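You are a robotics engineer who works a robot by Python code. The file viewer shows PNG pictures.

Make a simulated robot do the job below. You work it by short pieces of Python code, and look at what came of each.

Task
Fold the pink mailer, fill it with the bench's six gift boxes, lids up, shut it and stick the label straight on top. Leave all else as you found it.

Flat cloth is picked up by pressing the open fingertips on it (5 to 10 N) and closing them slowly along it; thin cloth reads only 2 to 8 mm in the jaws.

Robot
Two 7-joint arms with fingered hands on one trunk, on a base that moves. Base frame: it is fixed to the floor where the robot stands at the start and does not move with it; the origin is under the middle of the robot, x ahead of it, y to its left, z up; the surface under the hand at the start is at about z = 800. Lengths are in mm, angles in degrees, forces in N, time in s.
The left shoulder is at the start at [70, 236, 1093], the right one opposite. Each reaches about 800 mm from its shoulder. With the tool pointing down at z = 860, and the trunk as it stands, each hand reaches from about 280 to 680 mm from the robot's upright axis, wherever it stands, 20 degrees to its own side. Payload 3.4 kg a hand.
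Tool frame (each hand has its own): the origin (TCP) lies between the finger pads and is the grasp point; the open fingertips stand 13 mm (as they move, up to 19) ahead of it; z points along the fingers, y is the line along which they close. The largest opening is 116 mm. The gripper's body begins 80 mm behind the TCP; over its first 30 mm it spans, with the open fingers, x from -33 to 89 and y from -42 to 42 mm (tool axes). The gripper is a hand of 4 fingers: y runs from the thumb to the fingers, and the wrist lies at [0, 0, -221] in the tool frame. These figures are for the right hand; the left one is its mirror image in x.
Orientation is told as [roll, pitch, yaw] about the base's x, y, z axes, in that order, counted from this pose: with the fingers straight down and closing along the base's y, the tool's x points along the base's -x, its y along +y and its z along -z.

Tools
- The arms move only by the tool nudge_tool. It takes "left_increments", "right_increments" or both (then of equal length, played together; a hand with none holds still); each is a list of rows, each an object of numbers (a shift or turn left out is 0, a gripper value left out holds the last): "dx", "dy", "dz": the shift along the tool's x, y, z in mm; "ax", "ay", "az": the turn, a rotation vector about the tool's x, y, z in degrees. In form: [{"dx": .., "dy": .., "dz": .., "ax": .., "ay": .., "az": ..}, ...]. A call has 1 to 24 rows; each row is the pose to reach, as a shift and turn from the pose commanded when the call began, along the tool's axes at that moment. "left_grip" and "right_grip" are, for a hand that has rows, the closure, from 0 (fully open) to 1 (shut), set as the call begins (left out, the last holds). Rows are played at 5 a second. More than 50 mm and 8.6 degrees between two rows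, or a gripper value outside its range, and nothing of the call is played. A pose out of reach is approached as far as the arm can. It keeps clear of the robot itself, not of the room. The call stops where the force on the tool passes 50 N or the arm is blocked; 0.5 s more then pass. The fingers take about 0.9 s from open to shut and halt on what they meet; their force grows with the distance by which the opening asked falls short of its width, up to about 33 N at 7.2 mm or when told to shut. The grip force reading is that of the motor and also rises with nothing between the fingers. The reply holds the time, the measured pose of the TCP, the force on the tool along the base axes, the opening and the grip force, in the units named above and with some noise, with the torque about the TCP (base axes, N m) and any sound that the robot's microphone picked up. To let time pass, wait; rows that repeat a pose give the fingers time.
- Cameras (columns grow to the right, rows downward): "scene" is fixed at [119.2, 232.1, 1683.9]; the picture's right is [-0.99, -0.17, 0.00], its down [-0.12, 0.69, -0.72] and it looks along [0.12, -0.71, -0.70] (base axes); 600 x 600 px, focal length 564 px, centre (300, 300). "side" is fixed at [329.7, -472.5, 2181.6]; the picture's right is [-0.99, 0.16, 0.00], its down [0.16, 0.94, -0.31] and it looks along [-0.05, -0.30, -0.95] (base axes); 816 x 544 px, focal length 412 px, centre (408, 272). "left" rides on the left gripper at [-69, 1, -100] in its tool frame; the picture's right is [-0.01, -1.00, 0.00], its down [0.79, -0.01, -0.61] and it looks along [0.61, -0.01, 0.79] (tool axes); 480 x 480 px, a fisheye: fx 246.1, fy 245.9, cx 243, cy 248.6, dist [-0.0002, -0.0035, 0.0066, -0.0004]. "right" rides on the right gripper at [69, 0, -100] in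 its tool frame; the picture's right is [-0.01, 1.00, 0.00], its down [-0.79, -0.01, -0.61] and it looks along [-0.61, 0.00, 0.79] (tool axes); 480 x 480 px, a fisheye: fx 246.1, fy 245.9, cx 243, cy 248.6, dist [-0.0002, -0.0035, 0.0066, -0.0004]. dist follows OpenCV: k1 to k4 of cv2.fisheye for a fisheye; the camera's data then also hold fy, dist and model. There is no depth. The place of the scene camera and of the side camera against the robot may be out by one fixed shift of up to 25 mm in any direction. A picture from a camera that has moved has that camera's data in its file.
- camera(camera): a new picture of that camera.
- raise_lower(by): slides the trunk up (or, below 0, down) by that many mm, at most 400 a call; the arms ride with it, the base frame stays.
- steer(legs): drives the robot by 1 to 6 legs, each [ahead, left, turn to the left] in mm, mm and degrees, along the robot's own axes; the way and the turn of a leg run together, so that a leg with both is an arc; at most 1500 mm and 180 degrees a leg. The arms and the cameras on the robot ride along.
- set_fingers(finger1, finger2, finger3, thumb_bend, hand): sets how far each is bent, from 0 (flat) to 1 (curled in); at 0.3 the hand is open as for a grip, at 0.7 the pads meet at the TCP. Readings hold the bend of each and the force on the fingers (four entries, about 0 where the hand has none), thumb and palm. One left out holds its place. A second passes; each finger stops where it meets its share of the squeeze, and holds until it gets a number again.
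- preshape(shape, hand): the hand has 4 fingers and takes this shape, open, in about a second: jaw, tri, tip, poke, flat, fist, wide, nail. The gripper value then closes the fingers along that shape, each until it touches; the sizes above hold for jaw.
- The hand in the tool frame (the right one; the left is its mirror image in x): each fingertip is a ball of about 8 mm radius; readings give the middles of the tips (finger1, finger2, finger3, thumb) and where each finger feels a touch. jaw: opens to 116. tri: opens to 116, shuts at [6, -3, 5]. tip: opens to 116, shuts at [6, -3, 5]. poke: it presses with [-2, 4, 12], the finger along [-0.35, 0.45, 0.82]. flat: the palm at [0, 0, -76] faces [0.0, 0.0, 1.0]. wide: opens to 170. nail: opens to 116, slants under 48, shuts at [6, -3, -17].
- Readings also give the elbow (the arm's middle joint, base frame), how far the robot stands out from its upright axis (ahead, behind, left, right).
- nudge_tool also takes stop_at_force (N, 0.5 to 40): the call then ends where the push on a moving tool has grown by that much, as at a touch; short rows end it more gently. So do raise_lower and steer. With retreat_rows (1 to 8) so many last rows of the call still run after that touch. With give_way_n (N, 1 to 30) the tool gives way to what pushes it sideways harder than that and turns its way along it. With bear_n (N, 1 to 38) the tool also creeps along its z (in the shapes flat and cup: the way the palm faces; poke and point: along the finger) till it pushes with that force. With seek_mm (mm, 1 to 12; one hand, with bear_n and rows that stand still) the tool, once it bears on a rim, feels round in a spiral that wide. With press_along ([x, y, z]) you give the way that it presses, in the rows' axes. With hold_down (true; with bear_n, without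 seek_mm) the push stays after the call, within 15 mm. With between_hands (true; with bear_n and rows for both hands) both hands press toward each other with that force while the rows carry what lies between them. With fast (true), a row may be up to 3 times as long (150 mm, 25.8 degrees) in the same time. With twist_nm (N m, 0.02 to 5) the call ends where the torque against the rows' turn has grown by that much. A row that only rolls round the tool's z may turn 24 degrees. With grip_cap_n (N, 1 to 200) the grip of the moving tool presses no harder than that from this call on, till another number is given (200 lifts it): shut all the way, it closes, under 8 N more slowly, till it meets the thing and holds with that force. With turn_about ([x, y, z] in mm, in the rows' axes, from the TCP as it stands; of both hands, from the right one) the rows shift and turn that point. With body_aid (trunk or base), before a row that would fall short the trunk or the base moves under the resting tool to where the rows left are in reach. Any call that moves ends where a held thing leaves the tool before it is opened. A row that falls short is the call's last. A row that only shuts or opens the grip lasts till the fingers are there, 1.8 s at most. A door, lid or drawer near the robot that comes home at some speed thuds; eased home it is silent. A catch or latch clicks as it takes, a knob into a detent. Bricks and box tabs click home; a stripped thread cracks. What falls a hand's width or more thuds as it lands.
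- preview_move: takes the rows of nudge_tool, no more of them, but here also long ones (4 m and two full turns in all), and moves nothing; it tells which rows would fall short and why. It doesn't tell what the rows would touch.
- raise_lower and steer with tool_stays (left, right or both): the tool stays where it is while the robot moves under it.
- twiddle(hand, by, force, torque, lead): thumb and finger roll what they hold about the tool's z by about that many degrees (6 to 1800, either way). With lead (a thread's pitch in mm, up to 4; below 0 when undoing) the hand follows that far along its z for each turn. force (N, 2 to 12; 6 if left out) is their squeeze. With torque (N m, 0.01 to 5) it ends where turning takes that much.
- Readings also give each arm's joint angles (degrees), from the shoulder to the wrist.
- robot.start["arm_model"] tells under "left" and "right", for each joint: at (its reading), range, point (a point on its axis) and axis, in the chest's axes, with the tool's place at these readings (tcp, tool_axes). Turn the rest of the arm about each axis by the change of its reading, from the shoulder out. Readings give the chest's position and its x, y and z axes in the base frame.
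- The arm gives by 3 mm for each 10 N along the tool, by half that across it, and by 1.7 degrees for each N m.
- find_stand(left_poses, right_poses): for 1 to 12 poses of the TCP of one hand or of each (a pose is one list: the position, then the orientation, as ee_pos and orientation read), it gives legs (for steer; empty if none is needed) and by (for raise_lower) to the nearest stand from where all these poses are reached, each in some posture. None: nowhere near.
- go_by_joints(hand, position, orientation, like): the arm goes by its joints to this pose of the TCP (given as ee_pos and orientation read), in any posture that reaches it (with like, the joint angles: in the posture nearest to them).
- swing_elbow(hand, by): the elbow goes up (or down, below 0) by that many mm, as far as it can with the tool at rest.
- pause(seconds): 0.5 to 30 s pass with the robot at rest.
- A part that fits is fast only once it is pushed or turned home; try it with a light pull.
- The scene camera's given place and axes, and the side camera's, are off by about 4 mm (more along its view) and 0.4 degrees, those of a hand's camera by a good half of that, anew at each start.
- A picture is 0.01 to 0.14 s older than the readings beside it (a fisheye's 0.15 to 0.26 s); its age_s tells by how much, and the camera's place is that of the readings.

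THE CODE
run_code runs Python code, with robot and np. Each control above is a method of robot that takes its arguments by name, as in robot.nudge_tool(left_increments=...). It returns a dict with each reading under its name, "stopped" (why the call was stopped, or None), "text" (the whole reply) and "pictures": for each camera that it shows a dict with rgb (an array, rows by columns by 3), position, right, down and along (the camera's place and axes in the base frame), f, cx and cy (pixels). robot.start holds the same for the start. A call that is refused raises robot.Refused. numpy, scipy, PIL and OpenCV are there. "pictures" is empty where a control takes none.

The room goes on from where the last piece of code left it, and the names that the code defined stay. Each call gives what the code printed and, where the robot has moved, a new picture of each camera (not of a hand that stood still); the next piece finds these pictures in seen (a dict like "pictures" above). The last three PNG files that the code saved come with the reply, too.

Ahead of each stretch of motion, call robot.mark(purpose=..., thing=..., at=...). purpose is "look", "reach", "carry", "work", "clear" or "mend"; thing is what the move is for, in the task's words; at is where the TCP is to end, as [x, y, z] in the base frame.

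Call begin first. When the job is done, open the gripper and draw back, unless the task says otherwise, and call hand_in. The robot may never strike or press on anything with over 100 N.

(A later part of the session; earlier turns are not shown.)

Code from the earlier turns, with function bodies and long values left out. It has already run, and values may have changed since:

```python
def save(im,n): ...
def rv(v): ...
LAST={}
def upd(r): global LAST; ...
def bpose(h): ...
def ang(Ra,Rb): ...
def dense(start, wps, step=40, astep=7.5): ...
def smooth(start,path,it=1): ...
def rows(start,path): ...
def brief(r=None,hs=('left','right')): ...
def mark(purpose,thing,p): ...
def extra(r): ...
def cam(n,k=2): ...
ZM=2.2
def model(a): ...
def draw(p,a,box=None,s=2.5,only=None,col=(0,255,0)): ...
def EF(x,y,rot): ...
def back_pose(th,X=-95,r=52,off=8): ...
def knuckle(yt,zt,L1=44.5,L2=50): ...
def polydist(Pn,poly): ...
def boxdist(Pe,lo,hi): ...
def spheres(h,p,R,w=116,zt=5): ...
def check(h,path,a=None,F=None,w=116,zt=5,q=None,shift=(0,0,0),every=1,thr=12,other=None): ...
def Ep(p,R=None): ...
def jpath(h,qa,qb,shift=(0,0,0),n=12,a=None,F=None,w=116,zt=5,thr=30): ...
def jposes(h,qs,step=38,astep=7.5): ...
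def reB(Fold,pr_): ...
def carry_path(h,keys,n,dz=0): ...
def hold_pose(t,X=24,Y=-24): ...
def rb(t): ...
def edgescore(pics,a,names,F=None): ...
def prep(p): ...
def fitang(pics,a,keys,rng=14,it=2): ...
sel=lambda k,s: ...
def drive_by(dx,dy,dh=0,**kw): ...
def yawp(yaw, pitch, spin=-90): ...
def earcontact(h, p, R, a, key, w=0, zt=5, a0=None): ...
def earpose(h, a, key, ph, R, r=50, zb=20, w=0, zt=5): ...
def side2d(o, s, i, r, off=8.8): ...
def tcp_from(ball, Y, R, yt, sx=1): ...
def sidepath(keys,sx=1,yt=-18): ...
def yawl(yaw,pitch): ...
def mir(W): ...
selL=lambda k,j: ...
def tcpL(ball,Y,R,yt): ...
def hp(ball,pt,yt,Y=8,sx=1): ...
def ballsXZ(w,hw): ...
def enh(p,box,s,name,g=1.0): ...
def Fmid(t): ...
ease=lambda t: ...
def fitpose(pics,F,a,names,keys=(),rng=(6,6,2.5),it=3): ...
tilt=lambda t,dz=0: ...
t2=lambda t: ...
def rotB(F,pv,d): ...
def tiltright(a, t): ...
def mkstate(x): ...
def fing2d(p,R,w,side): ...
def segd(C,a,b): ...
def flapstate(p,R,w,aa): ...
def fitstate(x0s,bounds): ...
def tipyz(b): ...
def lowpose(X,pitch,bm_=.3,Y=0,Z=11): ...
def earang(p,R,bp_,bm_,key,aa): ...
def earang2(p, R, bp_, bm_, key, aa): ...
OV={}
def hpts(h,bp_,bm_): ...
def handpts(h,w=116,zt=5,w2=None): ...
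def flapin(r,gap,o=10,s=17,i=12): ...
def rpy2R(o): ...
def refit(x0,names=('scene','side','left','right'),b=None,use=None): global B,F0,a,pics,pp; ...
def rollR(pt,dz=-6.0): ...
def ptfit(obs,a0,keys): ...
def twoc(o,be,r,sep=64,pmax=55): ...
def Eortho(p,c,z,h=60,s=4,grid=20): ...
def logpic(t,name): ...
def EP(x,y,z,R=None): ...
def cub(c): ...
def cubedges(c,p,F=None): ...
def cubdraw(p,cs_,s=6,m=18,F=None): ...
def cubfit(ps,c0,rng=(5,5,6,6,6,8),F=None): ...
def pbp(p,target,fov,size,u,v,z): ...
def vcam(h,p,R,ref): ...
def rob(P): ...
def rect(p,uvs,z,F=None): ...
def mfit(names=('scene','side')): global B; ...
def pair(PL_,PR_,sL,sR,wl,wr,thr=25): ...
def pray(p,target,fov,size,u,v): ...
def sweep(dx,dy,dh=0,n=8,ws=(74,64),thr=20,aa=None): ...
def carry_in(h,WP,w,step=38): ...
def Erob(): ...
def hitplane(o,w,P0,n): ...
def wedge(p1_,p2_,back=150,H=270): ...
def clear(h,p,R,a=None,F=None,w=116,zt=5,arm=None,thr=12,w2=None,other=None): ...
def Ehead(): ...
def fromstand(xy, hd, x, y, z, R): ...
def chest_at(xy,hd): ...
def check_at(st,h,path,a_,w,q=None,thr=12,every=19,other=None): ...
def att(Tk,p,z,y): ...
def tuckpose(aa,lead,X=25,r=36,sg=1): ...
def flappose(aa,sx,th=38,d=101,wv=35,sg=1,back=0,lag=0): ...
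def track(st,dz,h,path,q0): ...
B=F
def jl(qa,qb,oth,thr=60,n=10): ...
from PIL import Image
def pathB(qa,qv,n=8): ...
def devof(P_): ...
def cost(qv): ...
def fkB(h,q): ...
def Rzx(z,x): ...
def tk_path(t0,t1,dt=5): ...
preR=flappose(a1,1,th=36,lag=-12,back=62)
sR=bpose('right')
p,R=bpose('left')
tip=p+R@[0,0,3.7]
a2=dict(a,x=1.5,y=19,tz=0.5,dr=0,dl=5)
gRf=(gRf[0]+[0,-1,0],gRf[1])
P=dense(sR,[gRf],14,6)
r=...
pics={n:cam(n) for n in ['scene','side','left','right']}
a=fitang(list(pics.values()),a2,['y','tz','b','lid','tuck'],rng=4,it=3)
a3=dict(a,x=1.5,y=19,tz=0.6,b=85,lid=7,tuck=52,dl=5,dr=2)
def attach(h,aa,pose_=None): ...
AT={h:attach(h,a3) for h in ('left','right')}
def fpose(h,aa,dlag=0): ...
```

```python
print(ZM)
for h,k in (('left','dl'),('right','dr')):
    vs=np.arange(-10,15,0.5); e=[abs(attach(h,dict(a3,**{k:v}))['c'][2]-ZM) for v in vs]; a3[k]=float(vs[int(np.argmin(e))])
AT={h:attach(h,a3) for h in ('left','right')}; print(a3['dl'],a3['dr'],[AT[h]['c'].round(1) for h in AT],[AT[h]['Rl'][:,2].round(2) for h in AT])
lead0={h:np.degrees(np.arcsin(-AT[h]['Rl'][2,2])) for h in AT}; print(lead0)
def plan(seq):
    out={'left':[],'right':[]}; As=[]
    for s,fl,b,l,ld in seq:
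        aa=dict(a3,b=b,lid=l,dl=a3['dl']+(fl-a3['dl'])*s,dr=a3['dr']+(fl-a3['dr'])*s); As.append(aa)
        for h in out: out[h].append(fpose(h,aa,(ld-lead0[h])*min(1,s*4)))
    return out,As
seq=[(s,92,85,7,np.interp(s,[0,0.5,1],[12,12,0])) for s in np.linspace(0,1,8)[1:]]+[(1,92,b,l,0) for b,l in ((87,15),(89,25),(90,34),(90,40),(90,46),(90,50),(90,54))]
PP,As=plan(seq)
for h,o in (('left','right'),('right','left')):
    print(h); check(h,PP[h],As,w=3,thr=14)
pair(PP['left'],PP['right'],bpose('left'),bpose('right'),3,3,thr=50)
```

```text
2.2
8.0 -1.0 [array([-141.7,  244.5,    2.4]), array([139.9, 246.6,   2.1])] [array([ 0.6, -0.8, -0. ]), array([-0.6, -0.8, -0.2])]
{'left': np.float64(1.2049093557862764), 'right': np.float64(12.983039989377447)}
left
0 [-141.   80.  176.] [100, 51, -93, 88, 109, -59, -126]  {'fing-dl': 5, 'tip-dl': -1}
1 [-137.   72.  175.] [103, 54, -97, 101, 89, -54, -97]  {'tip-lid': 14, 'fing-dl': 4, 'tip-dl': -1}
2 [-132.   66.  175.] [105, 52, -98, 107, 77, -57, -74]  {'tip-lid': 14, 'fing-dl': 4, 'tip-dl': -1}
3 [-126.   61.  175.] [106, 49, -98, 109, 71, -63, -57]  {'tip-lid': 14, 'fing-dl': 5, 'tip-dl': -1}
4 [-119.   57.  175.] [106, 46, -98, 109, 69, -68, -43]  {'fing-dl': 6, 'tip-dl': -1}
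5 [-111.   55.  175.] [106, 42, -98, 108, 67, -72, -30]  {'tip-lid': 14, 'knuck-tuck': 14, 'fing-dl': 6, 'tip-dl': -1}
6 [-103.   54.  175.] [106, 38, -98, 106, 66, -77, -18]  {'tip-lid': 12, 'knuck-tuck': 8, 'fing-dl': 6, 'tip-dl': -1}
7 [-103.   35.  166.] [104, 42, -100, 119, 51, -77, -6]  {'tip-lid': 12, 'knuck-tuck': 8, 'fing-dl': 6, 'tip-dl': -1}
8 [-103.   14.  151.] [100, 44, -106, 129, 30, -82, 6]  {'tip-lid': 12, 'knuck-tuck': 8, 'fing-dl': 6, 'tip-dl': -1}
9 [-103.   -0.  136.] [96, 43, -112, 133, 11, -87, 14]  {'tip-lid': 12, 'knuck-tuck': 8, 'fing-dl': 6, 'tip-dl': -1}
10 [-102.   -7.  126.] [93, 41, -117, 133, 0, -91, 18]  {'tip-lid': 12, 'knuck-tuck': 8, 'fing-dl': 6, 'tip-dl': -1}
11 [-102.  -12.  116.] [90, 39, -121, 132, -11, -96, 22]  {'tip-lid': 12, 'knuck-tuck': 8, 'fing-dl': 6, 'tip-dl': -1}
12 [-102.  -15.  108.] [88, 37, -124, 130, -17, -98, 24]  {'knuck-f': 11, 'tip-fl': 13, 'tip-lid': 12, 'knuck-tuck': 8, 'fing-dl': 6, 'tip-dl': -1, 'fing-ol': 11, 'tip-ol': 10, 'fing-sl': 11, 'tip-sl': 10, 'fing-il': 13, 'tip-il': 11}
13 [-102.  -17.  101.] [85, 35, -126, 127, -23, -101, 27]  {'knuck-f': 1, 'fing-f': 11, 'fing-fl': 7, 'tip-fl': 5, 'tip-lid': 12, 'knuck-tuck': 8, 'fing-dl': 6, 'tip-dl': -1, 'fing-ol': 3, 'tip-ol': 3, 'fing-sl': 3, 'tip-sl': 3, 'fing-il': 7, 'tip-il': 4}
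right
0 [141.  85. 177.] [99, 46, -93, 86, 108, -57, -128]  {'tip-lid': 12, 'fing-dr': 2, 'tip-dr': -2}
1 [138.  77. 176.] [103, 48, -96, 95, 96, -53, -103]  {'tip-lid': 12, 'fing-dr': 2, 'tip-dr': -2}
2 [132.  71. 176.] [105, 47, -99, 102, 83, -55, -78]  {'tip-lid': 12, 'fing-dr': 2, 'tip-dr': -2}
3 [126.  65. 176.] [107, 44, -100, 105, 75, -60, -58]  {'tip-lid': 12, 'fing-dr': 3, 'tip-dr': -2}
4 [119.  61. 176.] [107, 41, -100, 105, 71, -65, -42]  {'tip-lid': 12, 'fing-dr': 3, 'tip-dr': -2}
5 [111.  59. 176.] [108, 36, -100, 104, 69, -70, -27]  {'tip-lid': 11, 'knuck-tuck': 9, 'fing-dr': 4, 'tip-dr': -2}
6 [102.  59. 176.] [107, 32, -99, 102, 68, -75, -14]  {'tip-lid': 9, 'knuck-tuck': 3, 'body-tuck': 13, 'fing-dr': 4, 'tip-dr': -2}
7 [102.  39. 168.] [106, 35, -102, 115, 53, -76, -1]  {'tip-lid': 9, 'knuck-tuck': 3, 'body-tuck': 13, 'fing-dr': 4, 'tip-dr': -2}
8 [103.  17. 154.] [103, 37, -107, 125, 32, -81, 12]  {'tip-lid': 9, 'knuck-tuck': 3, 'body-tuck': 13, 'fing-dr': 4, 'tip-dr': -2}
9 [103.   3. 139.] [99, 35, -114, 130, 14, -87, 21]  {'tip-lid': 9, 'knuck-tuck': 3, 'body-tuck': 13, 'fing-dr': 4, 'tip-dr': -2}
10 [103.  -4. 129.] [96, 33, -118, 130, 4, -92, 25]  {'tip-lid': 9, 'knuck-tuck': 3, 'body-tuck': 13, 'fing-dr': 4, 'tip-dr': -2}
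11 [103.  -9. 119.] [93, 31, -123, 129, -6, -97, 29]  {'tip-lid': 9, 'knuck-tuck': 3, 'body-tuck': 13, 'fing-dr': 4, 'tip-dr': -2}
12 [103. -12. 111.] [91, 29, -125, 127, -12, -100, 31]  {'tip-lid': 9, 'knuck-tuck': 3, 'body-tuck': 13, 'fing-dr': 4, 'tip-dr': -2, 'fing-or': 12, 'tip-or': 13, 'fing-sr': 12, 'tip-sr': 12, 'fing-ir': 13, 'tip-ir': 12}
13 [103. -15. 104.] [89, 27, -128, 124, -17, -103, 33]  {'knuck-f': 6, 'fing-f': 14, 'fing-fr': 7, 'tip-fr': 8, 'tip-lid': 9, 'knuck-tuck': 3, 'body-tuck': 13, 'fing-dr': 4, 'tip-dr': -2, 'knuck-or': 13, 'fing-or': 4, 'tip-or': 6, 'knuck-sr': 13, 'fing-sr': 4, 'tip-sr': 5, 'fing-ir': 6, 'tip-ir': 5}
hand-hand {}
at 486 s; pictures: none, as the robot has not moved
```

```python
seq=[(s,92,85,7,np.interp(s,[0,0.5,1],[11,11,-3])) for s in np.linspace(0,1,16)[1:]]+[(1,92,b,l,-3) for b,l in ((86,10),(87,13))]
PP,As=plan(seq); sL=bpose('left'); sR=bpose('right')
for h,s in (('left',sL),('right',sR)): print(max(ang(x[1],y[1]) for x,y in zip([s]+PP[h],PP[h])))
mark('work','pink mailer: fold both dust flaps in',PP['right'][-1][0])
r=upd(robot.nudge_tool(left_increments=rows(sL,PP['left']),right_increments=rows(sR,PP['right']),stop_at_force=20)); extra(r); brief(r)
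cmd={h:PP[h][-1] for h in PP}
for h in ('left','right'): print(LAST[h+'_fingertips'],np.array(LAST[h+'_torque'])@B.R)
pics={n:cam(n) for n in ['scene','side','left','right']}
a=dict(As[-1])
save(draw(pics['right'],a,(40,0,440,380),2.2),'a.png'); save(draw(pics['left'],a,(40,0,440,380),2.2),'b.png'); save(draw(pics['scene'],a,(140,180,360,400),4),'c.png')
```

```text
7.435263842286266
6.200000000000017
  >> left_touch: [[-17.9, 1.8, 3.0], [18.2, 1.9, 3.0], [17.8, -0.6, 3.0], [-18.8, -2.5, 4.1]]
  >> right_touch: [[19.1, -1.0, 2.2], [-18.7, -1.0, 2.8], [-19.0, -3.7, 4.3], [19.1, -3.9, 4.0]]
left p [-101.8   38.8  168. ] z [0.02, 0.71, -0.7] x [0.02, 0.7, 0.71] F [-2.9  0.1  1.3] w 0.6 gf 25.1 ff [23.3, 23.8, 24.6, 0.0, 24.9, 0.1] q [110, 43, -105, 118, 57, -71, -8]
right p [104.5  44.  168. ] z [-0.04, 0.71, -0.7] x [-0.03, -0.7, -0.71] F [2.7 0.1 0.1] w 3.6 gf 25.1 ff [22.0, 23.2, 23.0, 0.0, 24.9, 0.1] q [115, 35, -109, 114, 60, -68, -2]
[[-19.7, 6.6, 2.9], [19.2, 6.8, 3.6], [19.3, -6.2, 2.6], [-19.2, -6.0, 3.7]] [-0.1  0.1  0. ]
[[18.9, 4.1, 3.2], [-18.9, 3.5, 2.4], [-18.7, -8.9, 3.5], [19.4, -8.2, 2.5]] [-0.  -0.1 -0. ]
at 491 s; pictures: scene, right, left, side, a.png, b.png, c.png
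```

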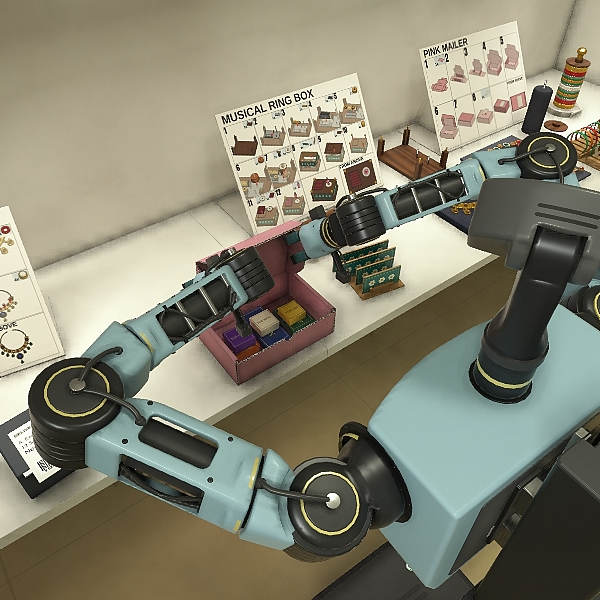

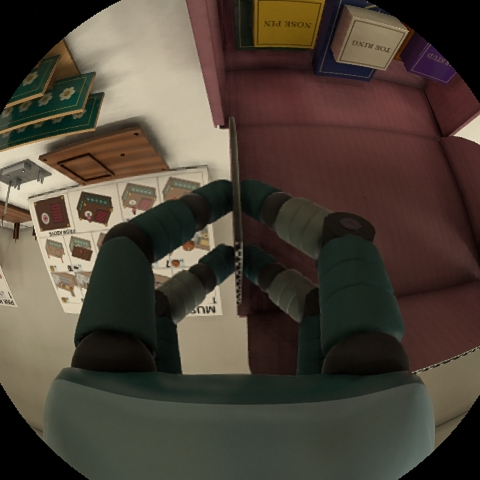

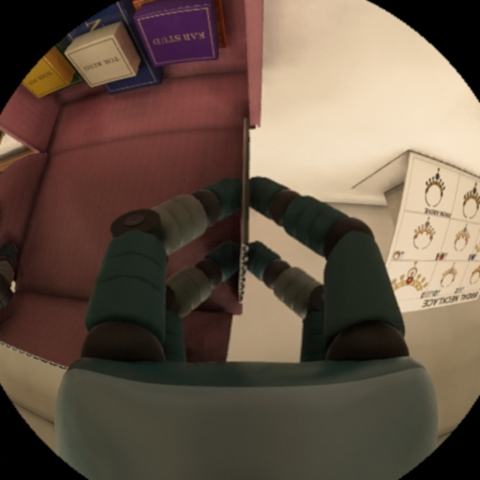

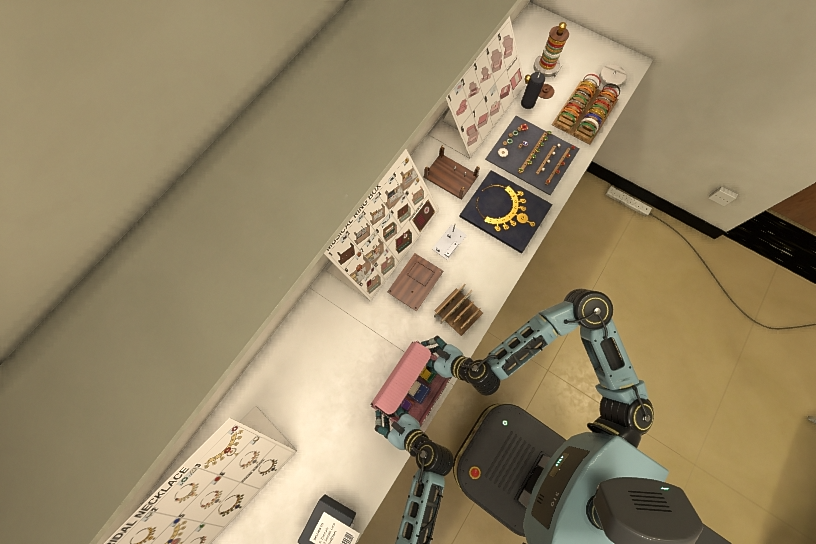

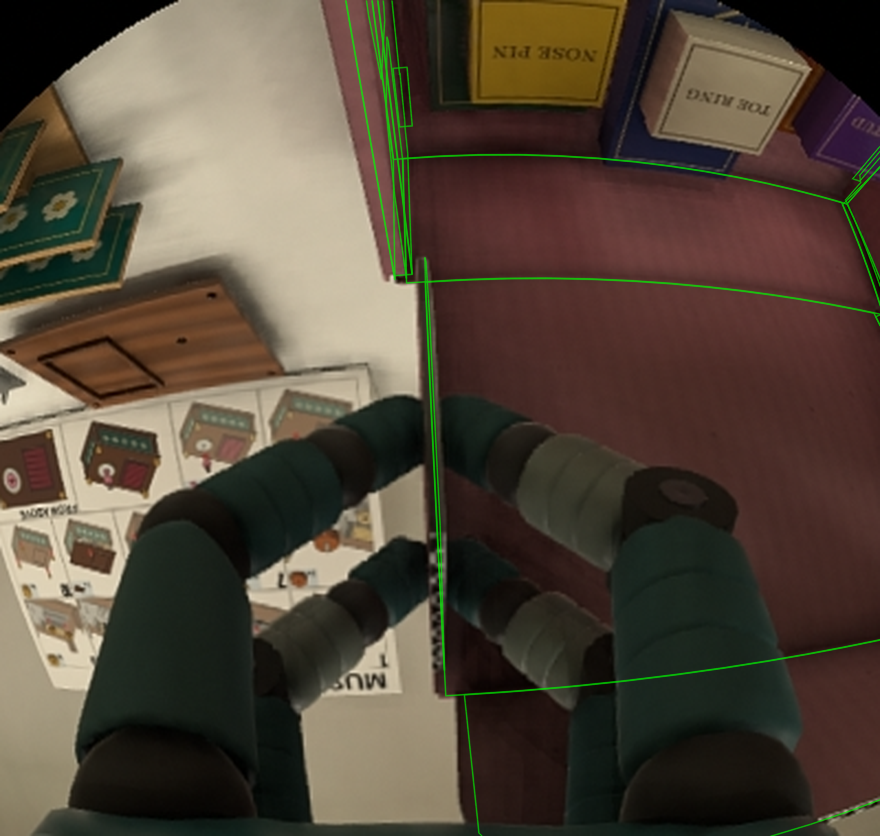

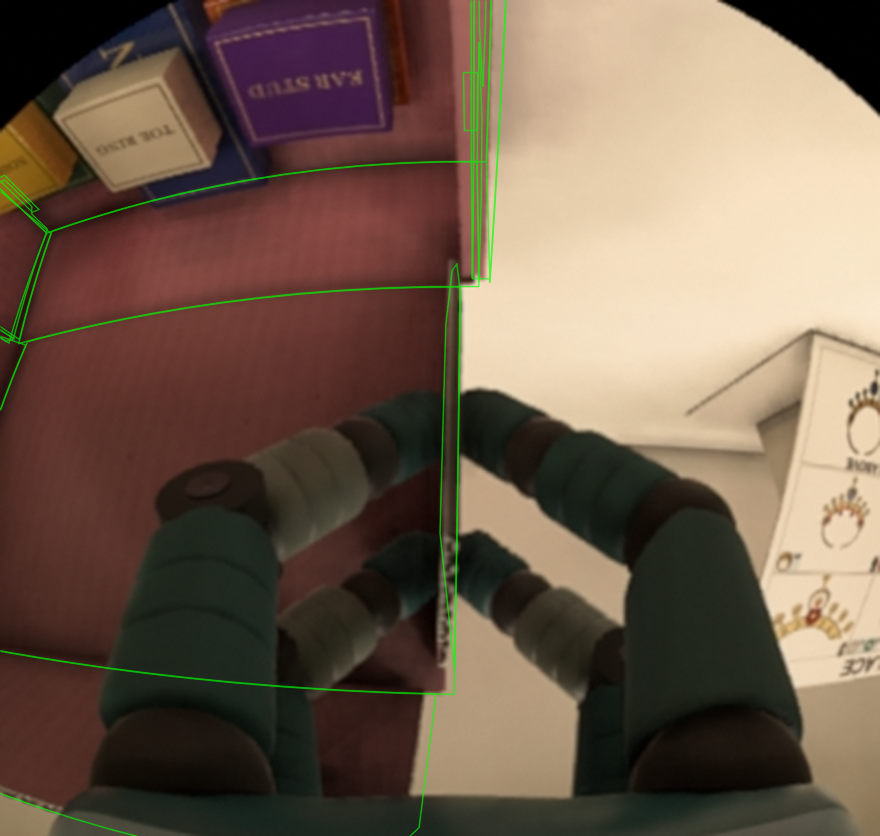

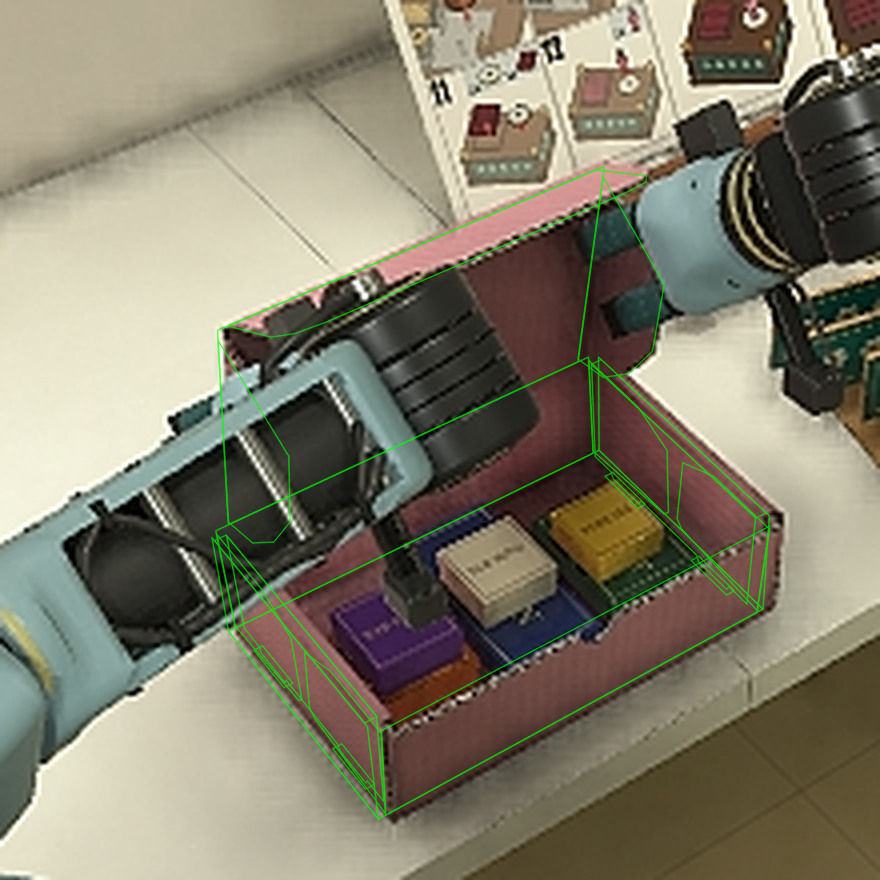

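```python
ls=np.arange(16,48.1,3.2)
seq=[(1,np.interp(l,[13,30,48],[92,92.5,91]),np.interp(l,[13,25,34],[87,89,89.5]),l,-3) for l in ls]
PP,As=plan(seq)
mark('work','pink mailer: swing the lid down',PP['right'][-1][0])
r=upd(robot.nudge_tool(left_increments=rows(cmd['left'],PP['left']),right_increments=rows(cmd['right'],PP['right']),stop_at_force=12)); extra(r); brief(r)
if not r['stopped']: cmd={h:PP[h][-1] for h in PP}
for h in ('left','right'): print(LAST[h+'_fingertips'],np.array(LAST[h+'_torque'])@B.R)
pics={n:cam(n) for n in ['scene','side','left','right']}
a=dict(As[-1],x=3)
save(draw(pics['right'],a,(40,0,440,380),2.2),'a.png'); save(draw(pics['left'],a,(40,0,440,380),2.2),'b.png'); save(draw(pics['scene'],a,(140,180,360,400),4),'c.png')
```

```text
>> left_touch: [[-19.1, 2.1, 2.7], [19.1, 2.3, 3.7], [19.2, -1.8, 3.8], [-19.1, -1.3, 4.0]]
  >> right_touch: [[18.7, -0.1, 2.9], [-18.9, -0.7, 3.0], [-18.3, -3.5, 3.1], [19.2, -4.8, 3.1]]
left p [-101.9  -12.9  114. ] z [0.03, 0.99, -0.12] x [0.03, 0.12, 0.99] F [-2.2  0.2  4.3] w 1.4 gf 24.7 ff [23.3, 21.7, 25.9, 0.0, 21.5, 0.0] q [94, 40, -126, 133, -14, -93, 25]
right p [105.6  -9.7 116.3] z [-0.05, 0.99, -0.11] x [-0.02, -0.12, -0.99] F [ 2.5 -0.4  0.5] w 3.8 gf 24.7 ff [22.5, 23.4, 24.4, 0.0, 23.9, 0.0] q [99, 30, -130, 130, -7, -94, 34]
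[[-19.3, 7.1, 4.4], [19.2, 6.8, 3.6], [18.4, -6.0, 2.8], [-19.2, -6.0, 3.7]] [-0.  -0.1  0.1]
[[18.9, 4.1, 3.2], [-18.9, 3.5, 2.4], [-18.6, -7.1, 3.5], [19.4, -8.2, 2.5]] [ 0.  0. -0.]
at 495 s; pictures: scene, right, left, side, a.png, b.png, c.png
```

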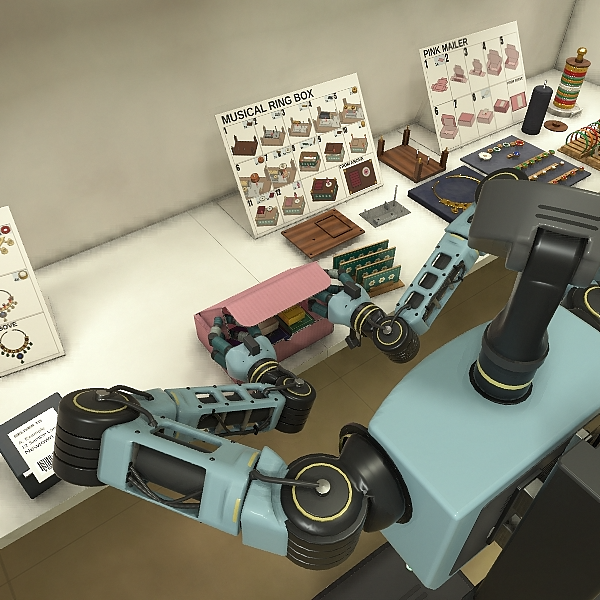

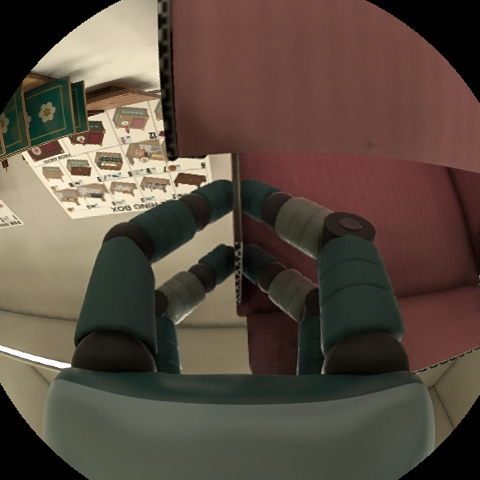

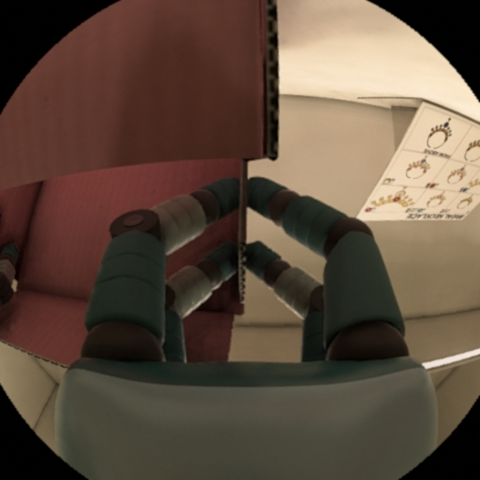

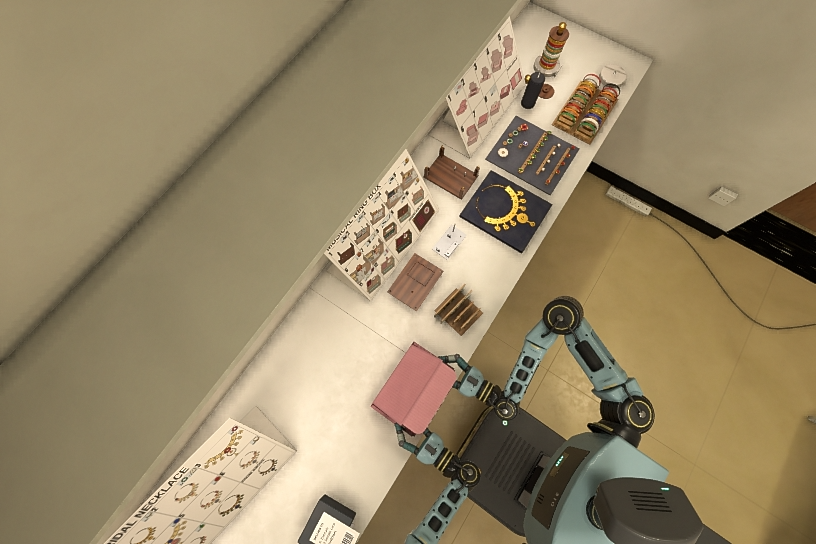

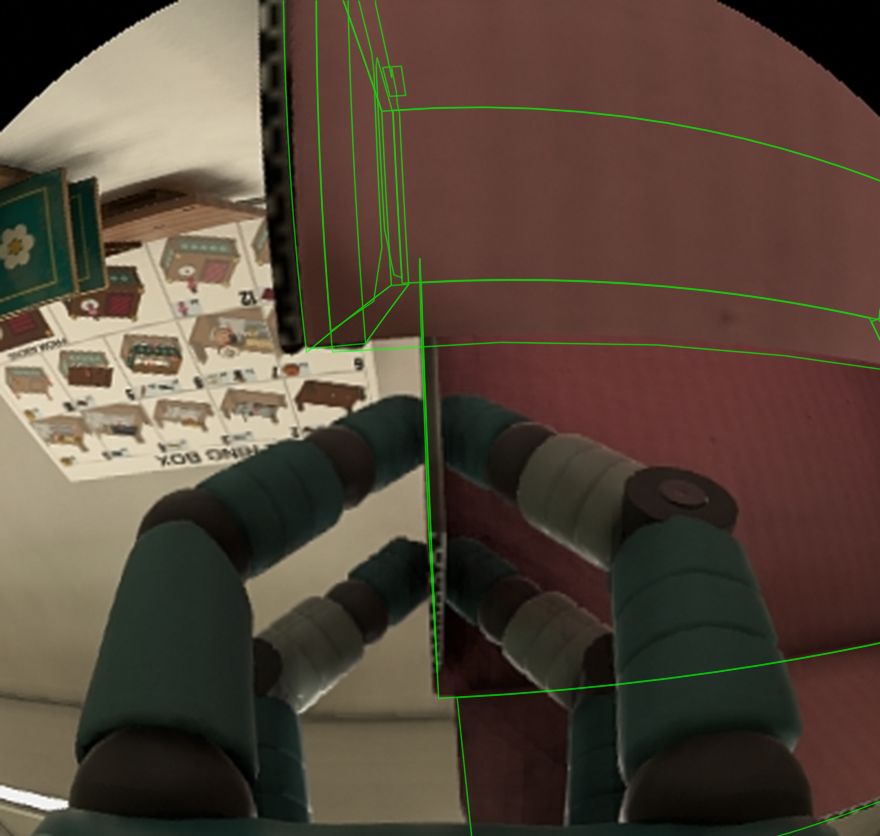

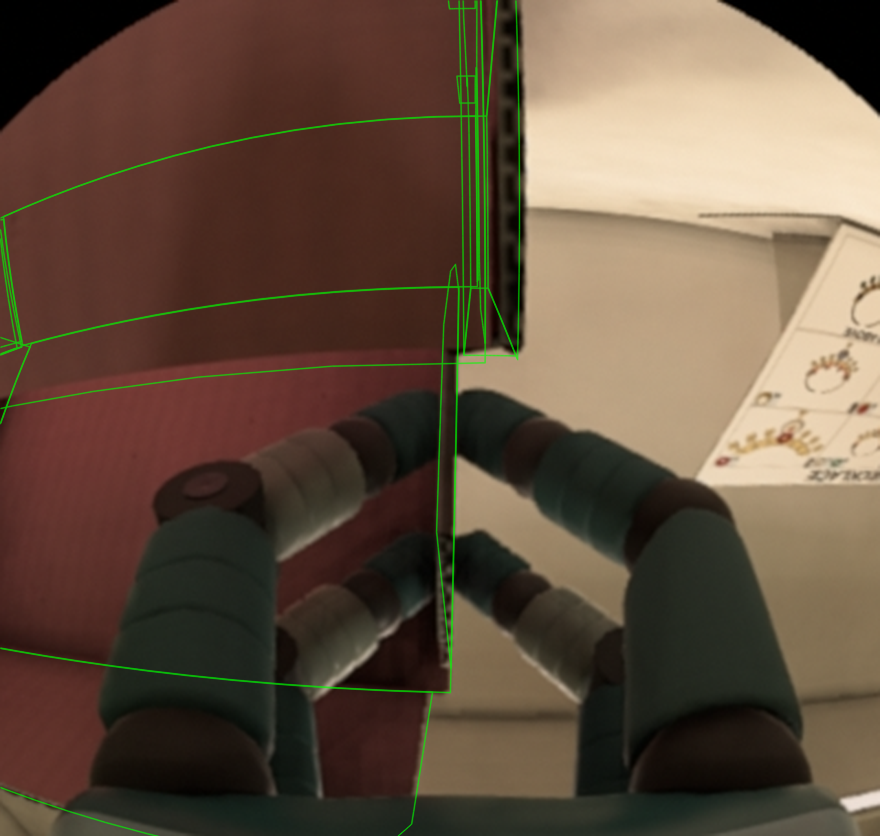

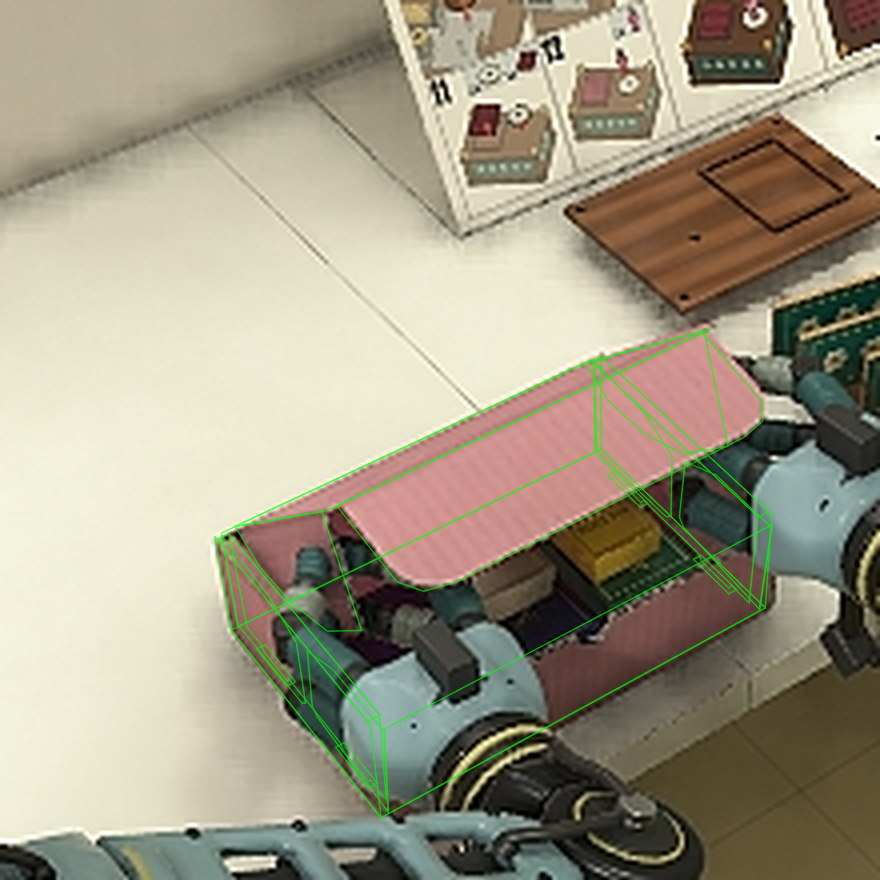

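```python
pics={n:cam(n,4) for n in ['scene','side','left','right']}
def crop(p,box,s): return np.array(Image.fromarray(p['rgb']).crop(box).resize((int((box[2]-box[0])*s),int((box[3]-box[1])*s)),Image.LANCZOS))
save(crop(pics['scene'],(185,285,265,375),10),'a.png'); save(crop(pics['side'],(360,330,480,450),8),'b.png')
print(OV)
```

```text
{'right': None}
at 495 s; pictures: a.png, b.png
```

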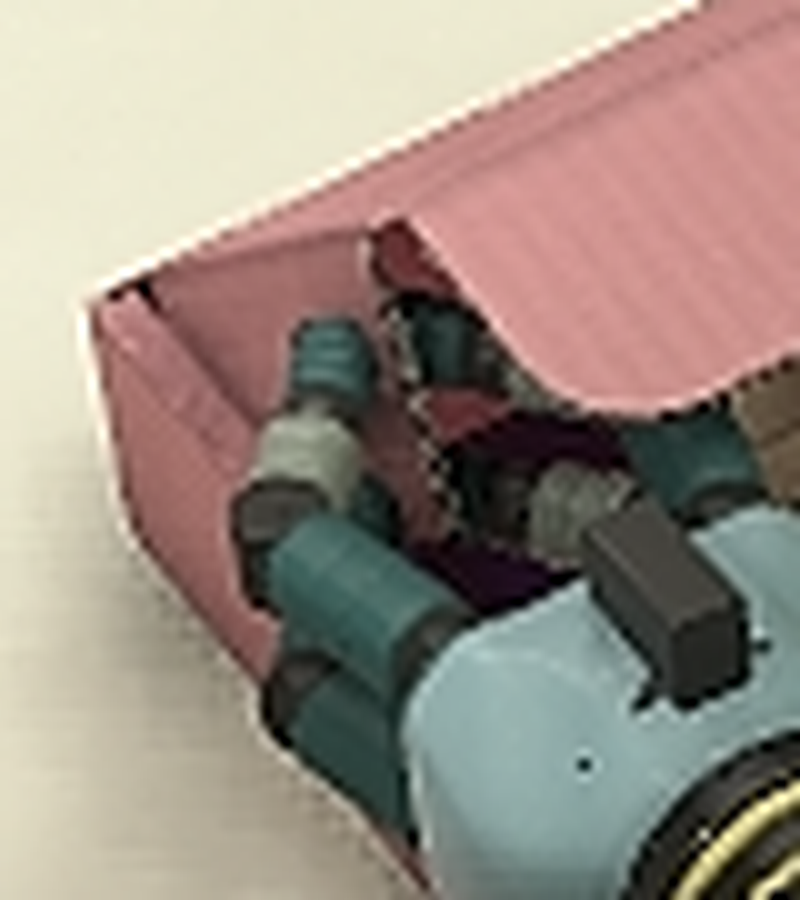

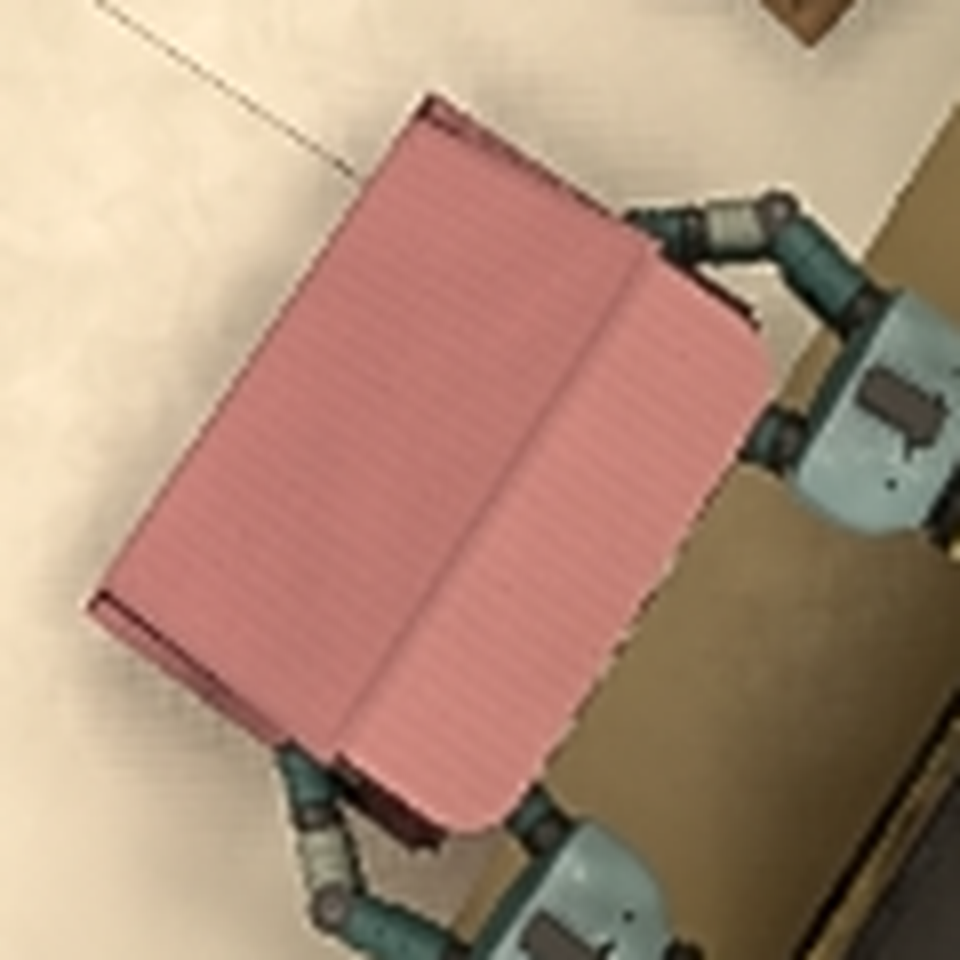

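```python
for h in ('left','right'): print(h,(np.array(LAST[h+'_force'])@B.R).round(2).tolist(),(np.array(LAST[h+'_torque'])@B.R).round(3).tolist())
a4=dict(As[-1],x=3.5,y=18.5,dl=88,dr=88)
a4=fitang([pics['scene'],pics['side']],a4,['y','tz','lid','tuck'],rng=3,it=2)
print(fitang([pics['left'],pics['right']],a4,['y','lid','tuck'],rng=3,it=2) and '')
def Re(h,e,p=0,yaw=0):
    # closing along X, camera below / toward the robot; e = elevation of the hand; p = lean to the hand's own side
    c,s=np.cos(np.radians(e)),np.sin(np.radians(e)); sg=1 if h=='right' else -1
    z=np.array([0,c,-s]); x=sg*np.array([0,-s,-c]); R=np.column_stack([x,np.cross(z,x),z])
    return rv([0,0,sg*yaw])@rv([0,sg*p,0])@R
print(Re('right',7).round(2),bpose('right')[1].round(2)); print(Re('left',7).round(2),bpose('left')[1].round(2))
def lidpose(aa,R,d=60,X=3,press=0):
    T=model(aa)[1]['lid']; c=T[:3,:3]@np.array([X,141.8+d,ZM-1.5-8+press])+T[:3,3]; n=-T[:3,2]
    tp=[np.array([19,sy*7.,4]) for sy in (1,-1)]; t=min(tp,key=lambda t:(R@t)@n); return (c-R@t,R)
Rlid=Re('right',84,18)
gl=lidpose(a4,Rlid); print(gl[0])
sR=bpose('right')
W=[(np.array([106,-34,119.]),Re('right',7)),(np.array([98,-60,123.]),Re('right',8)),(np.array([62,-92,134.]),Re('right',14,0,-3)),(np.array([42,-100,175.]),Re('right',30,0,-3)),(np.array([34,-72,222.]),Re('right',50,5)),(np.array([24,-5,226.]),Re('right',72,12)),(np.array([12,62,185.]),Re('right',84,18)),lidpose(a4,Rlid,press=-14)]
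PRl=smooth(sR,dense(sR,W,28,7.5),1); print(len(PRl))
check('right',PRl,a4,w=18,thr=14,other=spheres('left',*bpose('left'),3))
```

```text
left [-2.19, 0.23, 4.3] [-0.022, -0.092, 0.08]
right [2.54, -0.44, 0.5] [0.0, 0.0, -0.02]
{'y': 15.5, 'tz': 5.1, 'lid': 46.99999999999999, 'tuck': 52.0}
{'y': 19.5, 'lid': 45.99999999999999, 'tuck': 52.5}

[[ 0.  -1.   0. ]
 [-0.1  0.   1. ]
 [-1.   0.  -0.1]] [[-0.  -1.  -0.1]
 [-0.1 -0.   1. ]
 [-1.   0.  -0.1]]
[[ 0.   1.   0. ]
 [ 0.1  0.   1. ]
 [ 1.   0.  -0.1]] [[ 0.   1.   0. ]
 [ 0.1 -0.   1. ]
 [ 1.  -0.  -0.1]]
[ -1.6  71.2 126.5]
19
0 [104. -34. 119.] [98, 28, -128, 133, -5, -102, 32]  {'knuck-tuck': 7, 'fing-tuck': 11, 'fing-dr': 13, 'tip-dr': 4}
1 [ 96. -58. 123.] [97, 26, -126, 136, -3, -106, 32]  {'knuck-tuck': 12, 'fing-tuck': 7, 'tip-tuck': 14}
2 [ 80. -76. 128.] [95, 22, -121, 137, 4, -111, 30]  {'fing-tuck': 5, 'tip-tuck': 7}
3 [ 65. -89. 136.] [101, 15, -119, 137, 18, -113, 37]  {'fing-tuck': 7, 'tip-tuck': 1}
4 [ 55. -95. 148.] [102, 16, -112, 138, 26, -111, 33]  {'fing-tuck': 10, 'tip-tuck': 1}
5 [ 49. -97. 161.] [102, 18, -105, 137, 34, -109, 29]  {'tip-tuck': 9}
6 [ 43. -97. 176.] [103, 20, -98, 136, 42, -107, 25]  {}
7 [ 39. -91. 191.] [103, 23, -92, 133, 51, -102, 18]  {}
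8 [ 37. -81. 206.] [103, 26, -86, 129, 59, -98, 11]  {}
9 [ 34. -70. 218.] [102, 27, -81, 123, 67, -95, 5]  {}
10 [ 32. -55. 223.] [101, 27, -79, 116, 72, -93, -1]  {}
11 [ 29. -38. 224.] [100, 27, -77, 109, 76, -91, -7]  {}
12 [ 26. -22. 225.] [99, 25, -76, 100, 81, -91, -13]  {}
13 [ 24.  -4. 222.] [98, 22, -74, 91, 85, -91, -19]  {}
14 [ 20.  17. 212.] [96, 20, -74, 83, 87, -90, -26]  {}
15 [ 16.  40. 199.] [94, 16, -74, 72, 89, -89, -33]  {}
16 [ 11.  59. 182.] [93, 11, -73, 60, 91, -89, -40]  {}
17 [  5.  71. 161.] [91, 9, -74, 55, 90, -87, -43]  {}
18 [ -2.  81. 137.] [90, 6, -75, 51, 89, -84, -45]  {'tip-lid': 11}
at 495 s; pictures: none, as the robot has not moved
```

```python
a4=dict(As[-1],x=3.5,y=19,tz=0.6,lid=47,tuck=52,dl=88,dr=88)
Rlid=Re('right',84,18); gl=lidpose(a4,Rlid,X=6); print(gl[0])
W=[(np.array([107,-36,116.]),Re('right',7,0,2)),(np.array([100,-62,115.]),Re('right',10,0,2)),(np.array([66,-96,120.]),Re('right',19,0,3)),(np.array([46,-110,150.]),Re('right',31,0,3)),(np.array([38,-100,195.]),Re('right',44,2,2)),(np.array([32,-62,226.]),Re('right',58,7)),(np.array([24,0,224.]),Re('right',74,13)),(np.array([12,62,180.]),Re('right',84,18)),lidpose(a4,Rlid,X=6,press=-12)]
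PRl=smooth(sR,dense(sR,W,28,7.5),1); print(len(PRl))
check('right',PRl,a4,w=18,thr=14,other=spheres('left',*bpose('left'),3))
print(robot.preview_move(right_increments=rows(sR,PRl))['text'][:300])
```

```text
[  4.3  74.7 126.5]
18
0 [105. -36. 116.] [98, 29, -130, 134, -7, -100, 33]  {'knuck-tuck': 10, 'tip-dr': 5}
1 [ 98. -60. 116.] [98, 28, -128, 138, -3, -103, 32]  {'fing-tuck': 14}
2 [ 83. -79. 118.] [97, 26, -123, 140, 4, -105, 30]  {}
3 [ 68. -94. 123.] [97, 25, -117, 141, 11, -105, 28]  {}
4 [  56. -103.  135.] [97, 24, -109, 142, 23, -105, 24]  {'tip-tuck': 12}
5 [  48. -107.  152.] [98, 25, -100, 141, 34, -103, 20]  {'tip-tuck': 12}
6 [  42. -105.  172.] [99, 26, -91, 138, 46, -101, 16]  {}
7 [ 38. -96. 193.] [99, 27, -84, 132, 57, -100, 10]  {}
8 [ 35. -81. 210.] [99, 27, -79, 125, 66, -97, 4]  {}
9 [ 32. -62. 222.] [98, 27, -75, 116, 73, -96, -2]  {}
10 [ 29. -41. 225.] [97, 26, -74, 107, 77, -94, -9]  {}
11 [ 27. -21. 225.] [96, 24, -72, 99, 81, -93, -15]  {}
12 [ 24.   0. 220.] [95, 21, -71, 89, 84, -92, -21]  {}
13 [ 20.  21. 209.] [94, 19, -71, 81, 86, -91, -27]  {}
14 [ 16.  41. 195.] [92, 15, -71, 71, 87, -90, -33]  {}
15 [ 12.  59. 178.] [91, 11, -71, 61, 89, -90, -40]  {}
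16 [  8.  72. 158.] [90, 9, -72, 56, 88, -87, -43]  {}
17 [  4.  83. 135.] [88, 6, -73, 51, 87, -85, -46]  {'tip-lid': 10}
every row is in reach
right fingertips at the last pose, as now bent (base frame): [[345.0, -558.0, 931.0], [371.0, -586.0, 935.0], [363.0, -594.0, 931.0], [337.0, -566.0, 928.0]]
at 495 s; pictures: scene, side
```

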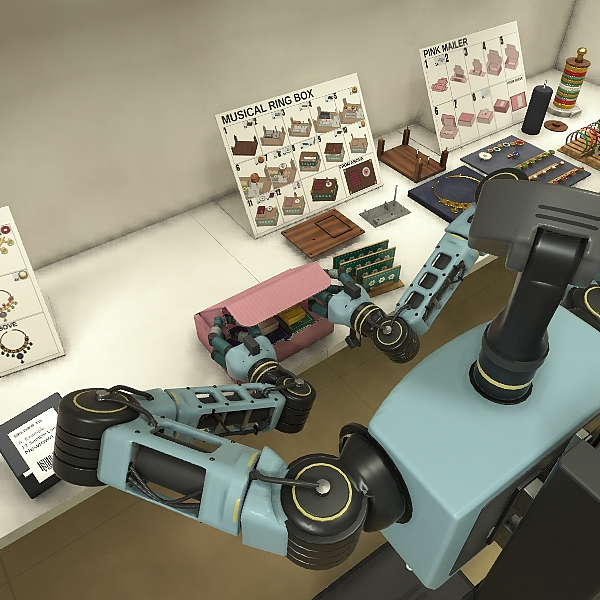

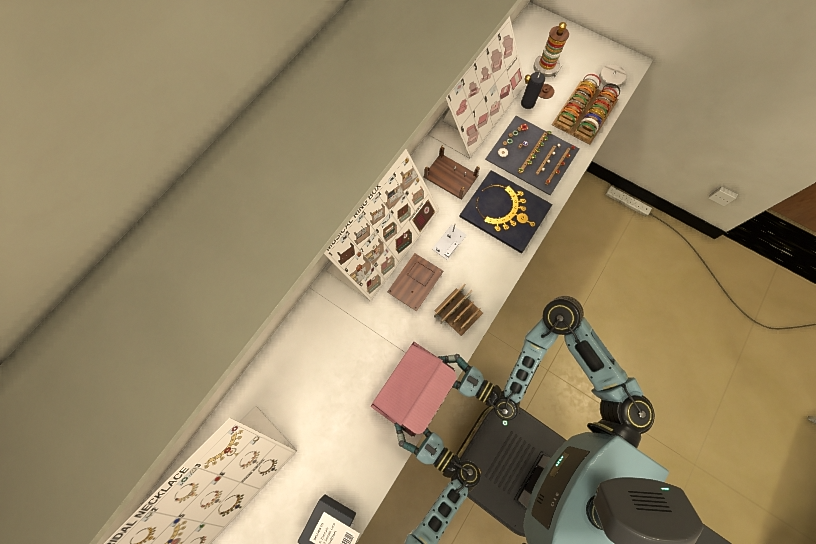

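```python
mark('reach','pink mailer: lid',PRl[-1][0])
r=upd(robot.nudge_tool(right_increments=rows(sR,[sR]+PRl),right_grip=1-18/116)); extra(r); brief(r)
for h in ('left','right'): print(h,(np.array(LAST[h+'_force'])@B.R).round(2).tolist(),(np.array(LAST[h+'_torque'])@B.R).round(3).tolist())
pics={n:cam(n) for n in ['scene','side','left','right']}
a=fitang(list(pics.values()),a4,['y','lid','tuck'],rng=4,it=2)
save(draw(pics['right'],a,(20,0,460,380),2.2),'a.png'); save(draw(pics['left'],a,(40,0,440,380),2.2),'b.png'); save(draw(pics['scene'],a,(140,180,360,400),4),'c.png')
```

```text
>> left_touch: [[-18.3, 2.1, 4.5], [18.3, 1.9, 2.6], [18.5, -1.7, 2.7], [-18.0, -0.2, 4.0]]
left p [-100.6  -13.9  112.7] z [0.03, 0.99, -0.12] x [0.03, 0.12, 0.99] F [ 0.2 -0.5  2.7] w 1.2 gf 24.8 ff [23.5, 23.6, 26.0, 0.0, 21.2, 0.0] q [94, 40, -126, 133, -14, -93, 25]
right p [  3.4  84.7 135.6] z [-0.31, 0.1, -0.95] x [-0.03, -1.0, -0.09] F [ 0.1 -0.1 -0.2] w 17.2 gf 0.0 ff [0.1, 0.0, 0.0, 0.0, 0.1, 0.1] q [88, 6, -71, 51, 85, -86, -46]
left [0.21, -0.5, 2.7] [0.013, -0.127, 0.05]
right [0.14, -0.14, -0.2] [-0.014, -0.014, -0.01]
{'y': 19.5, 'lid': 48.0, 'tuck': 52.0}
at 500 s; pictures: scene, right, side, a.png, b.png, c.png
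```

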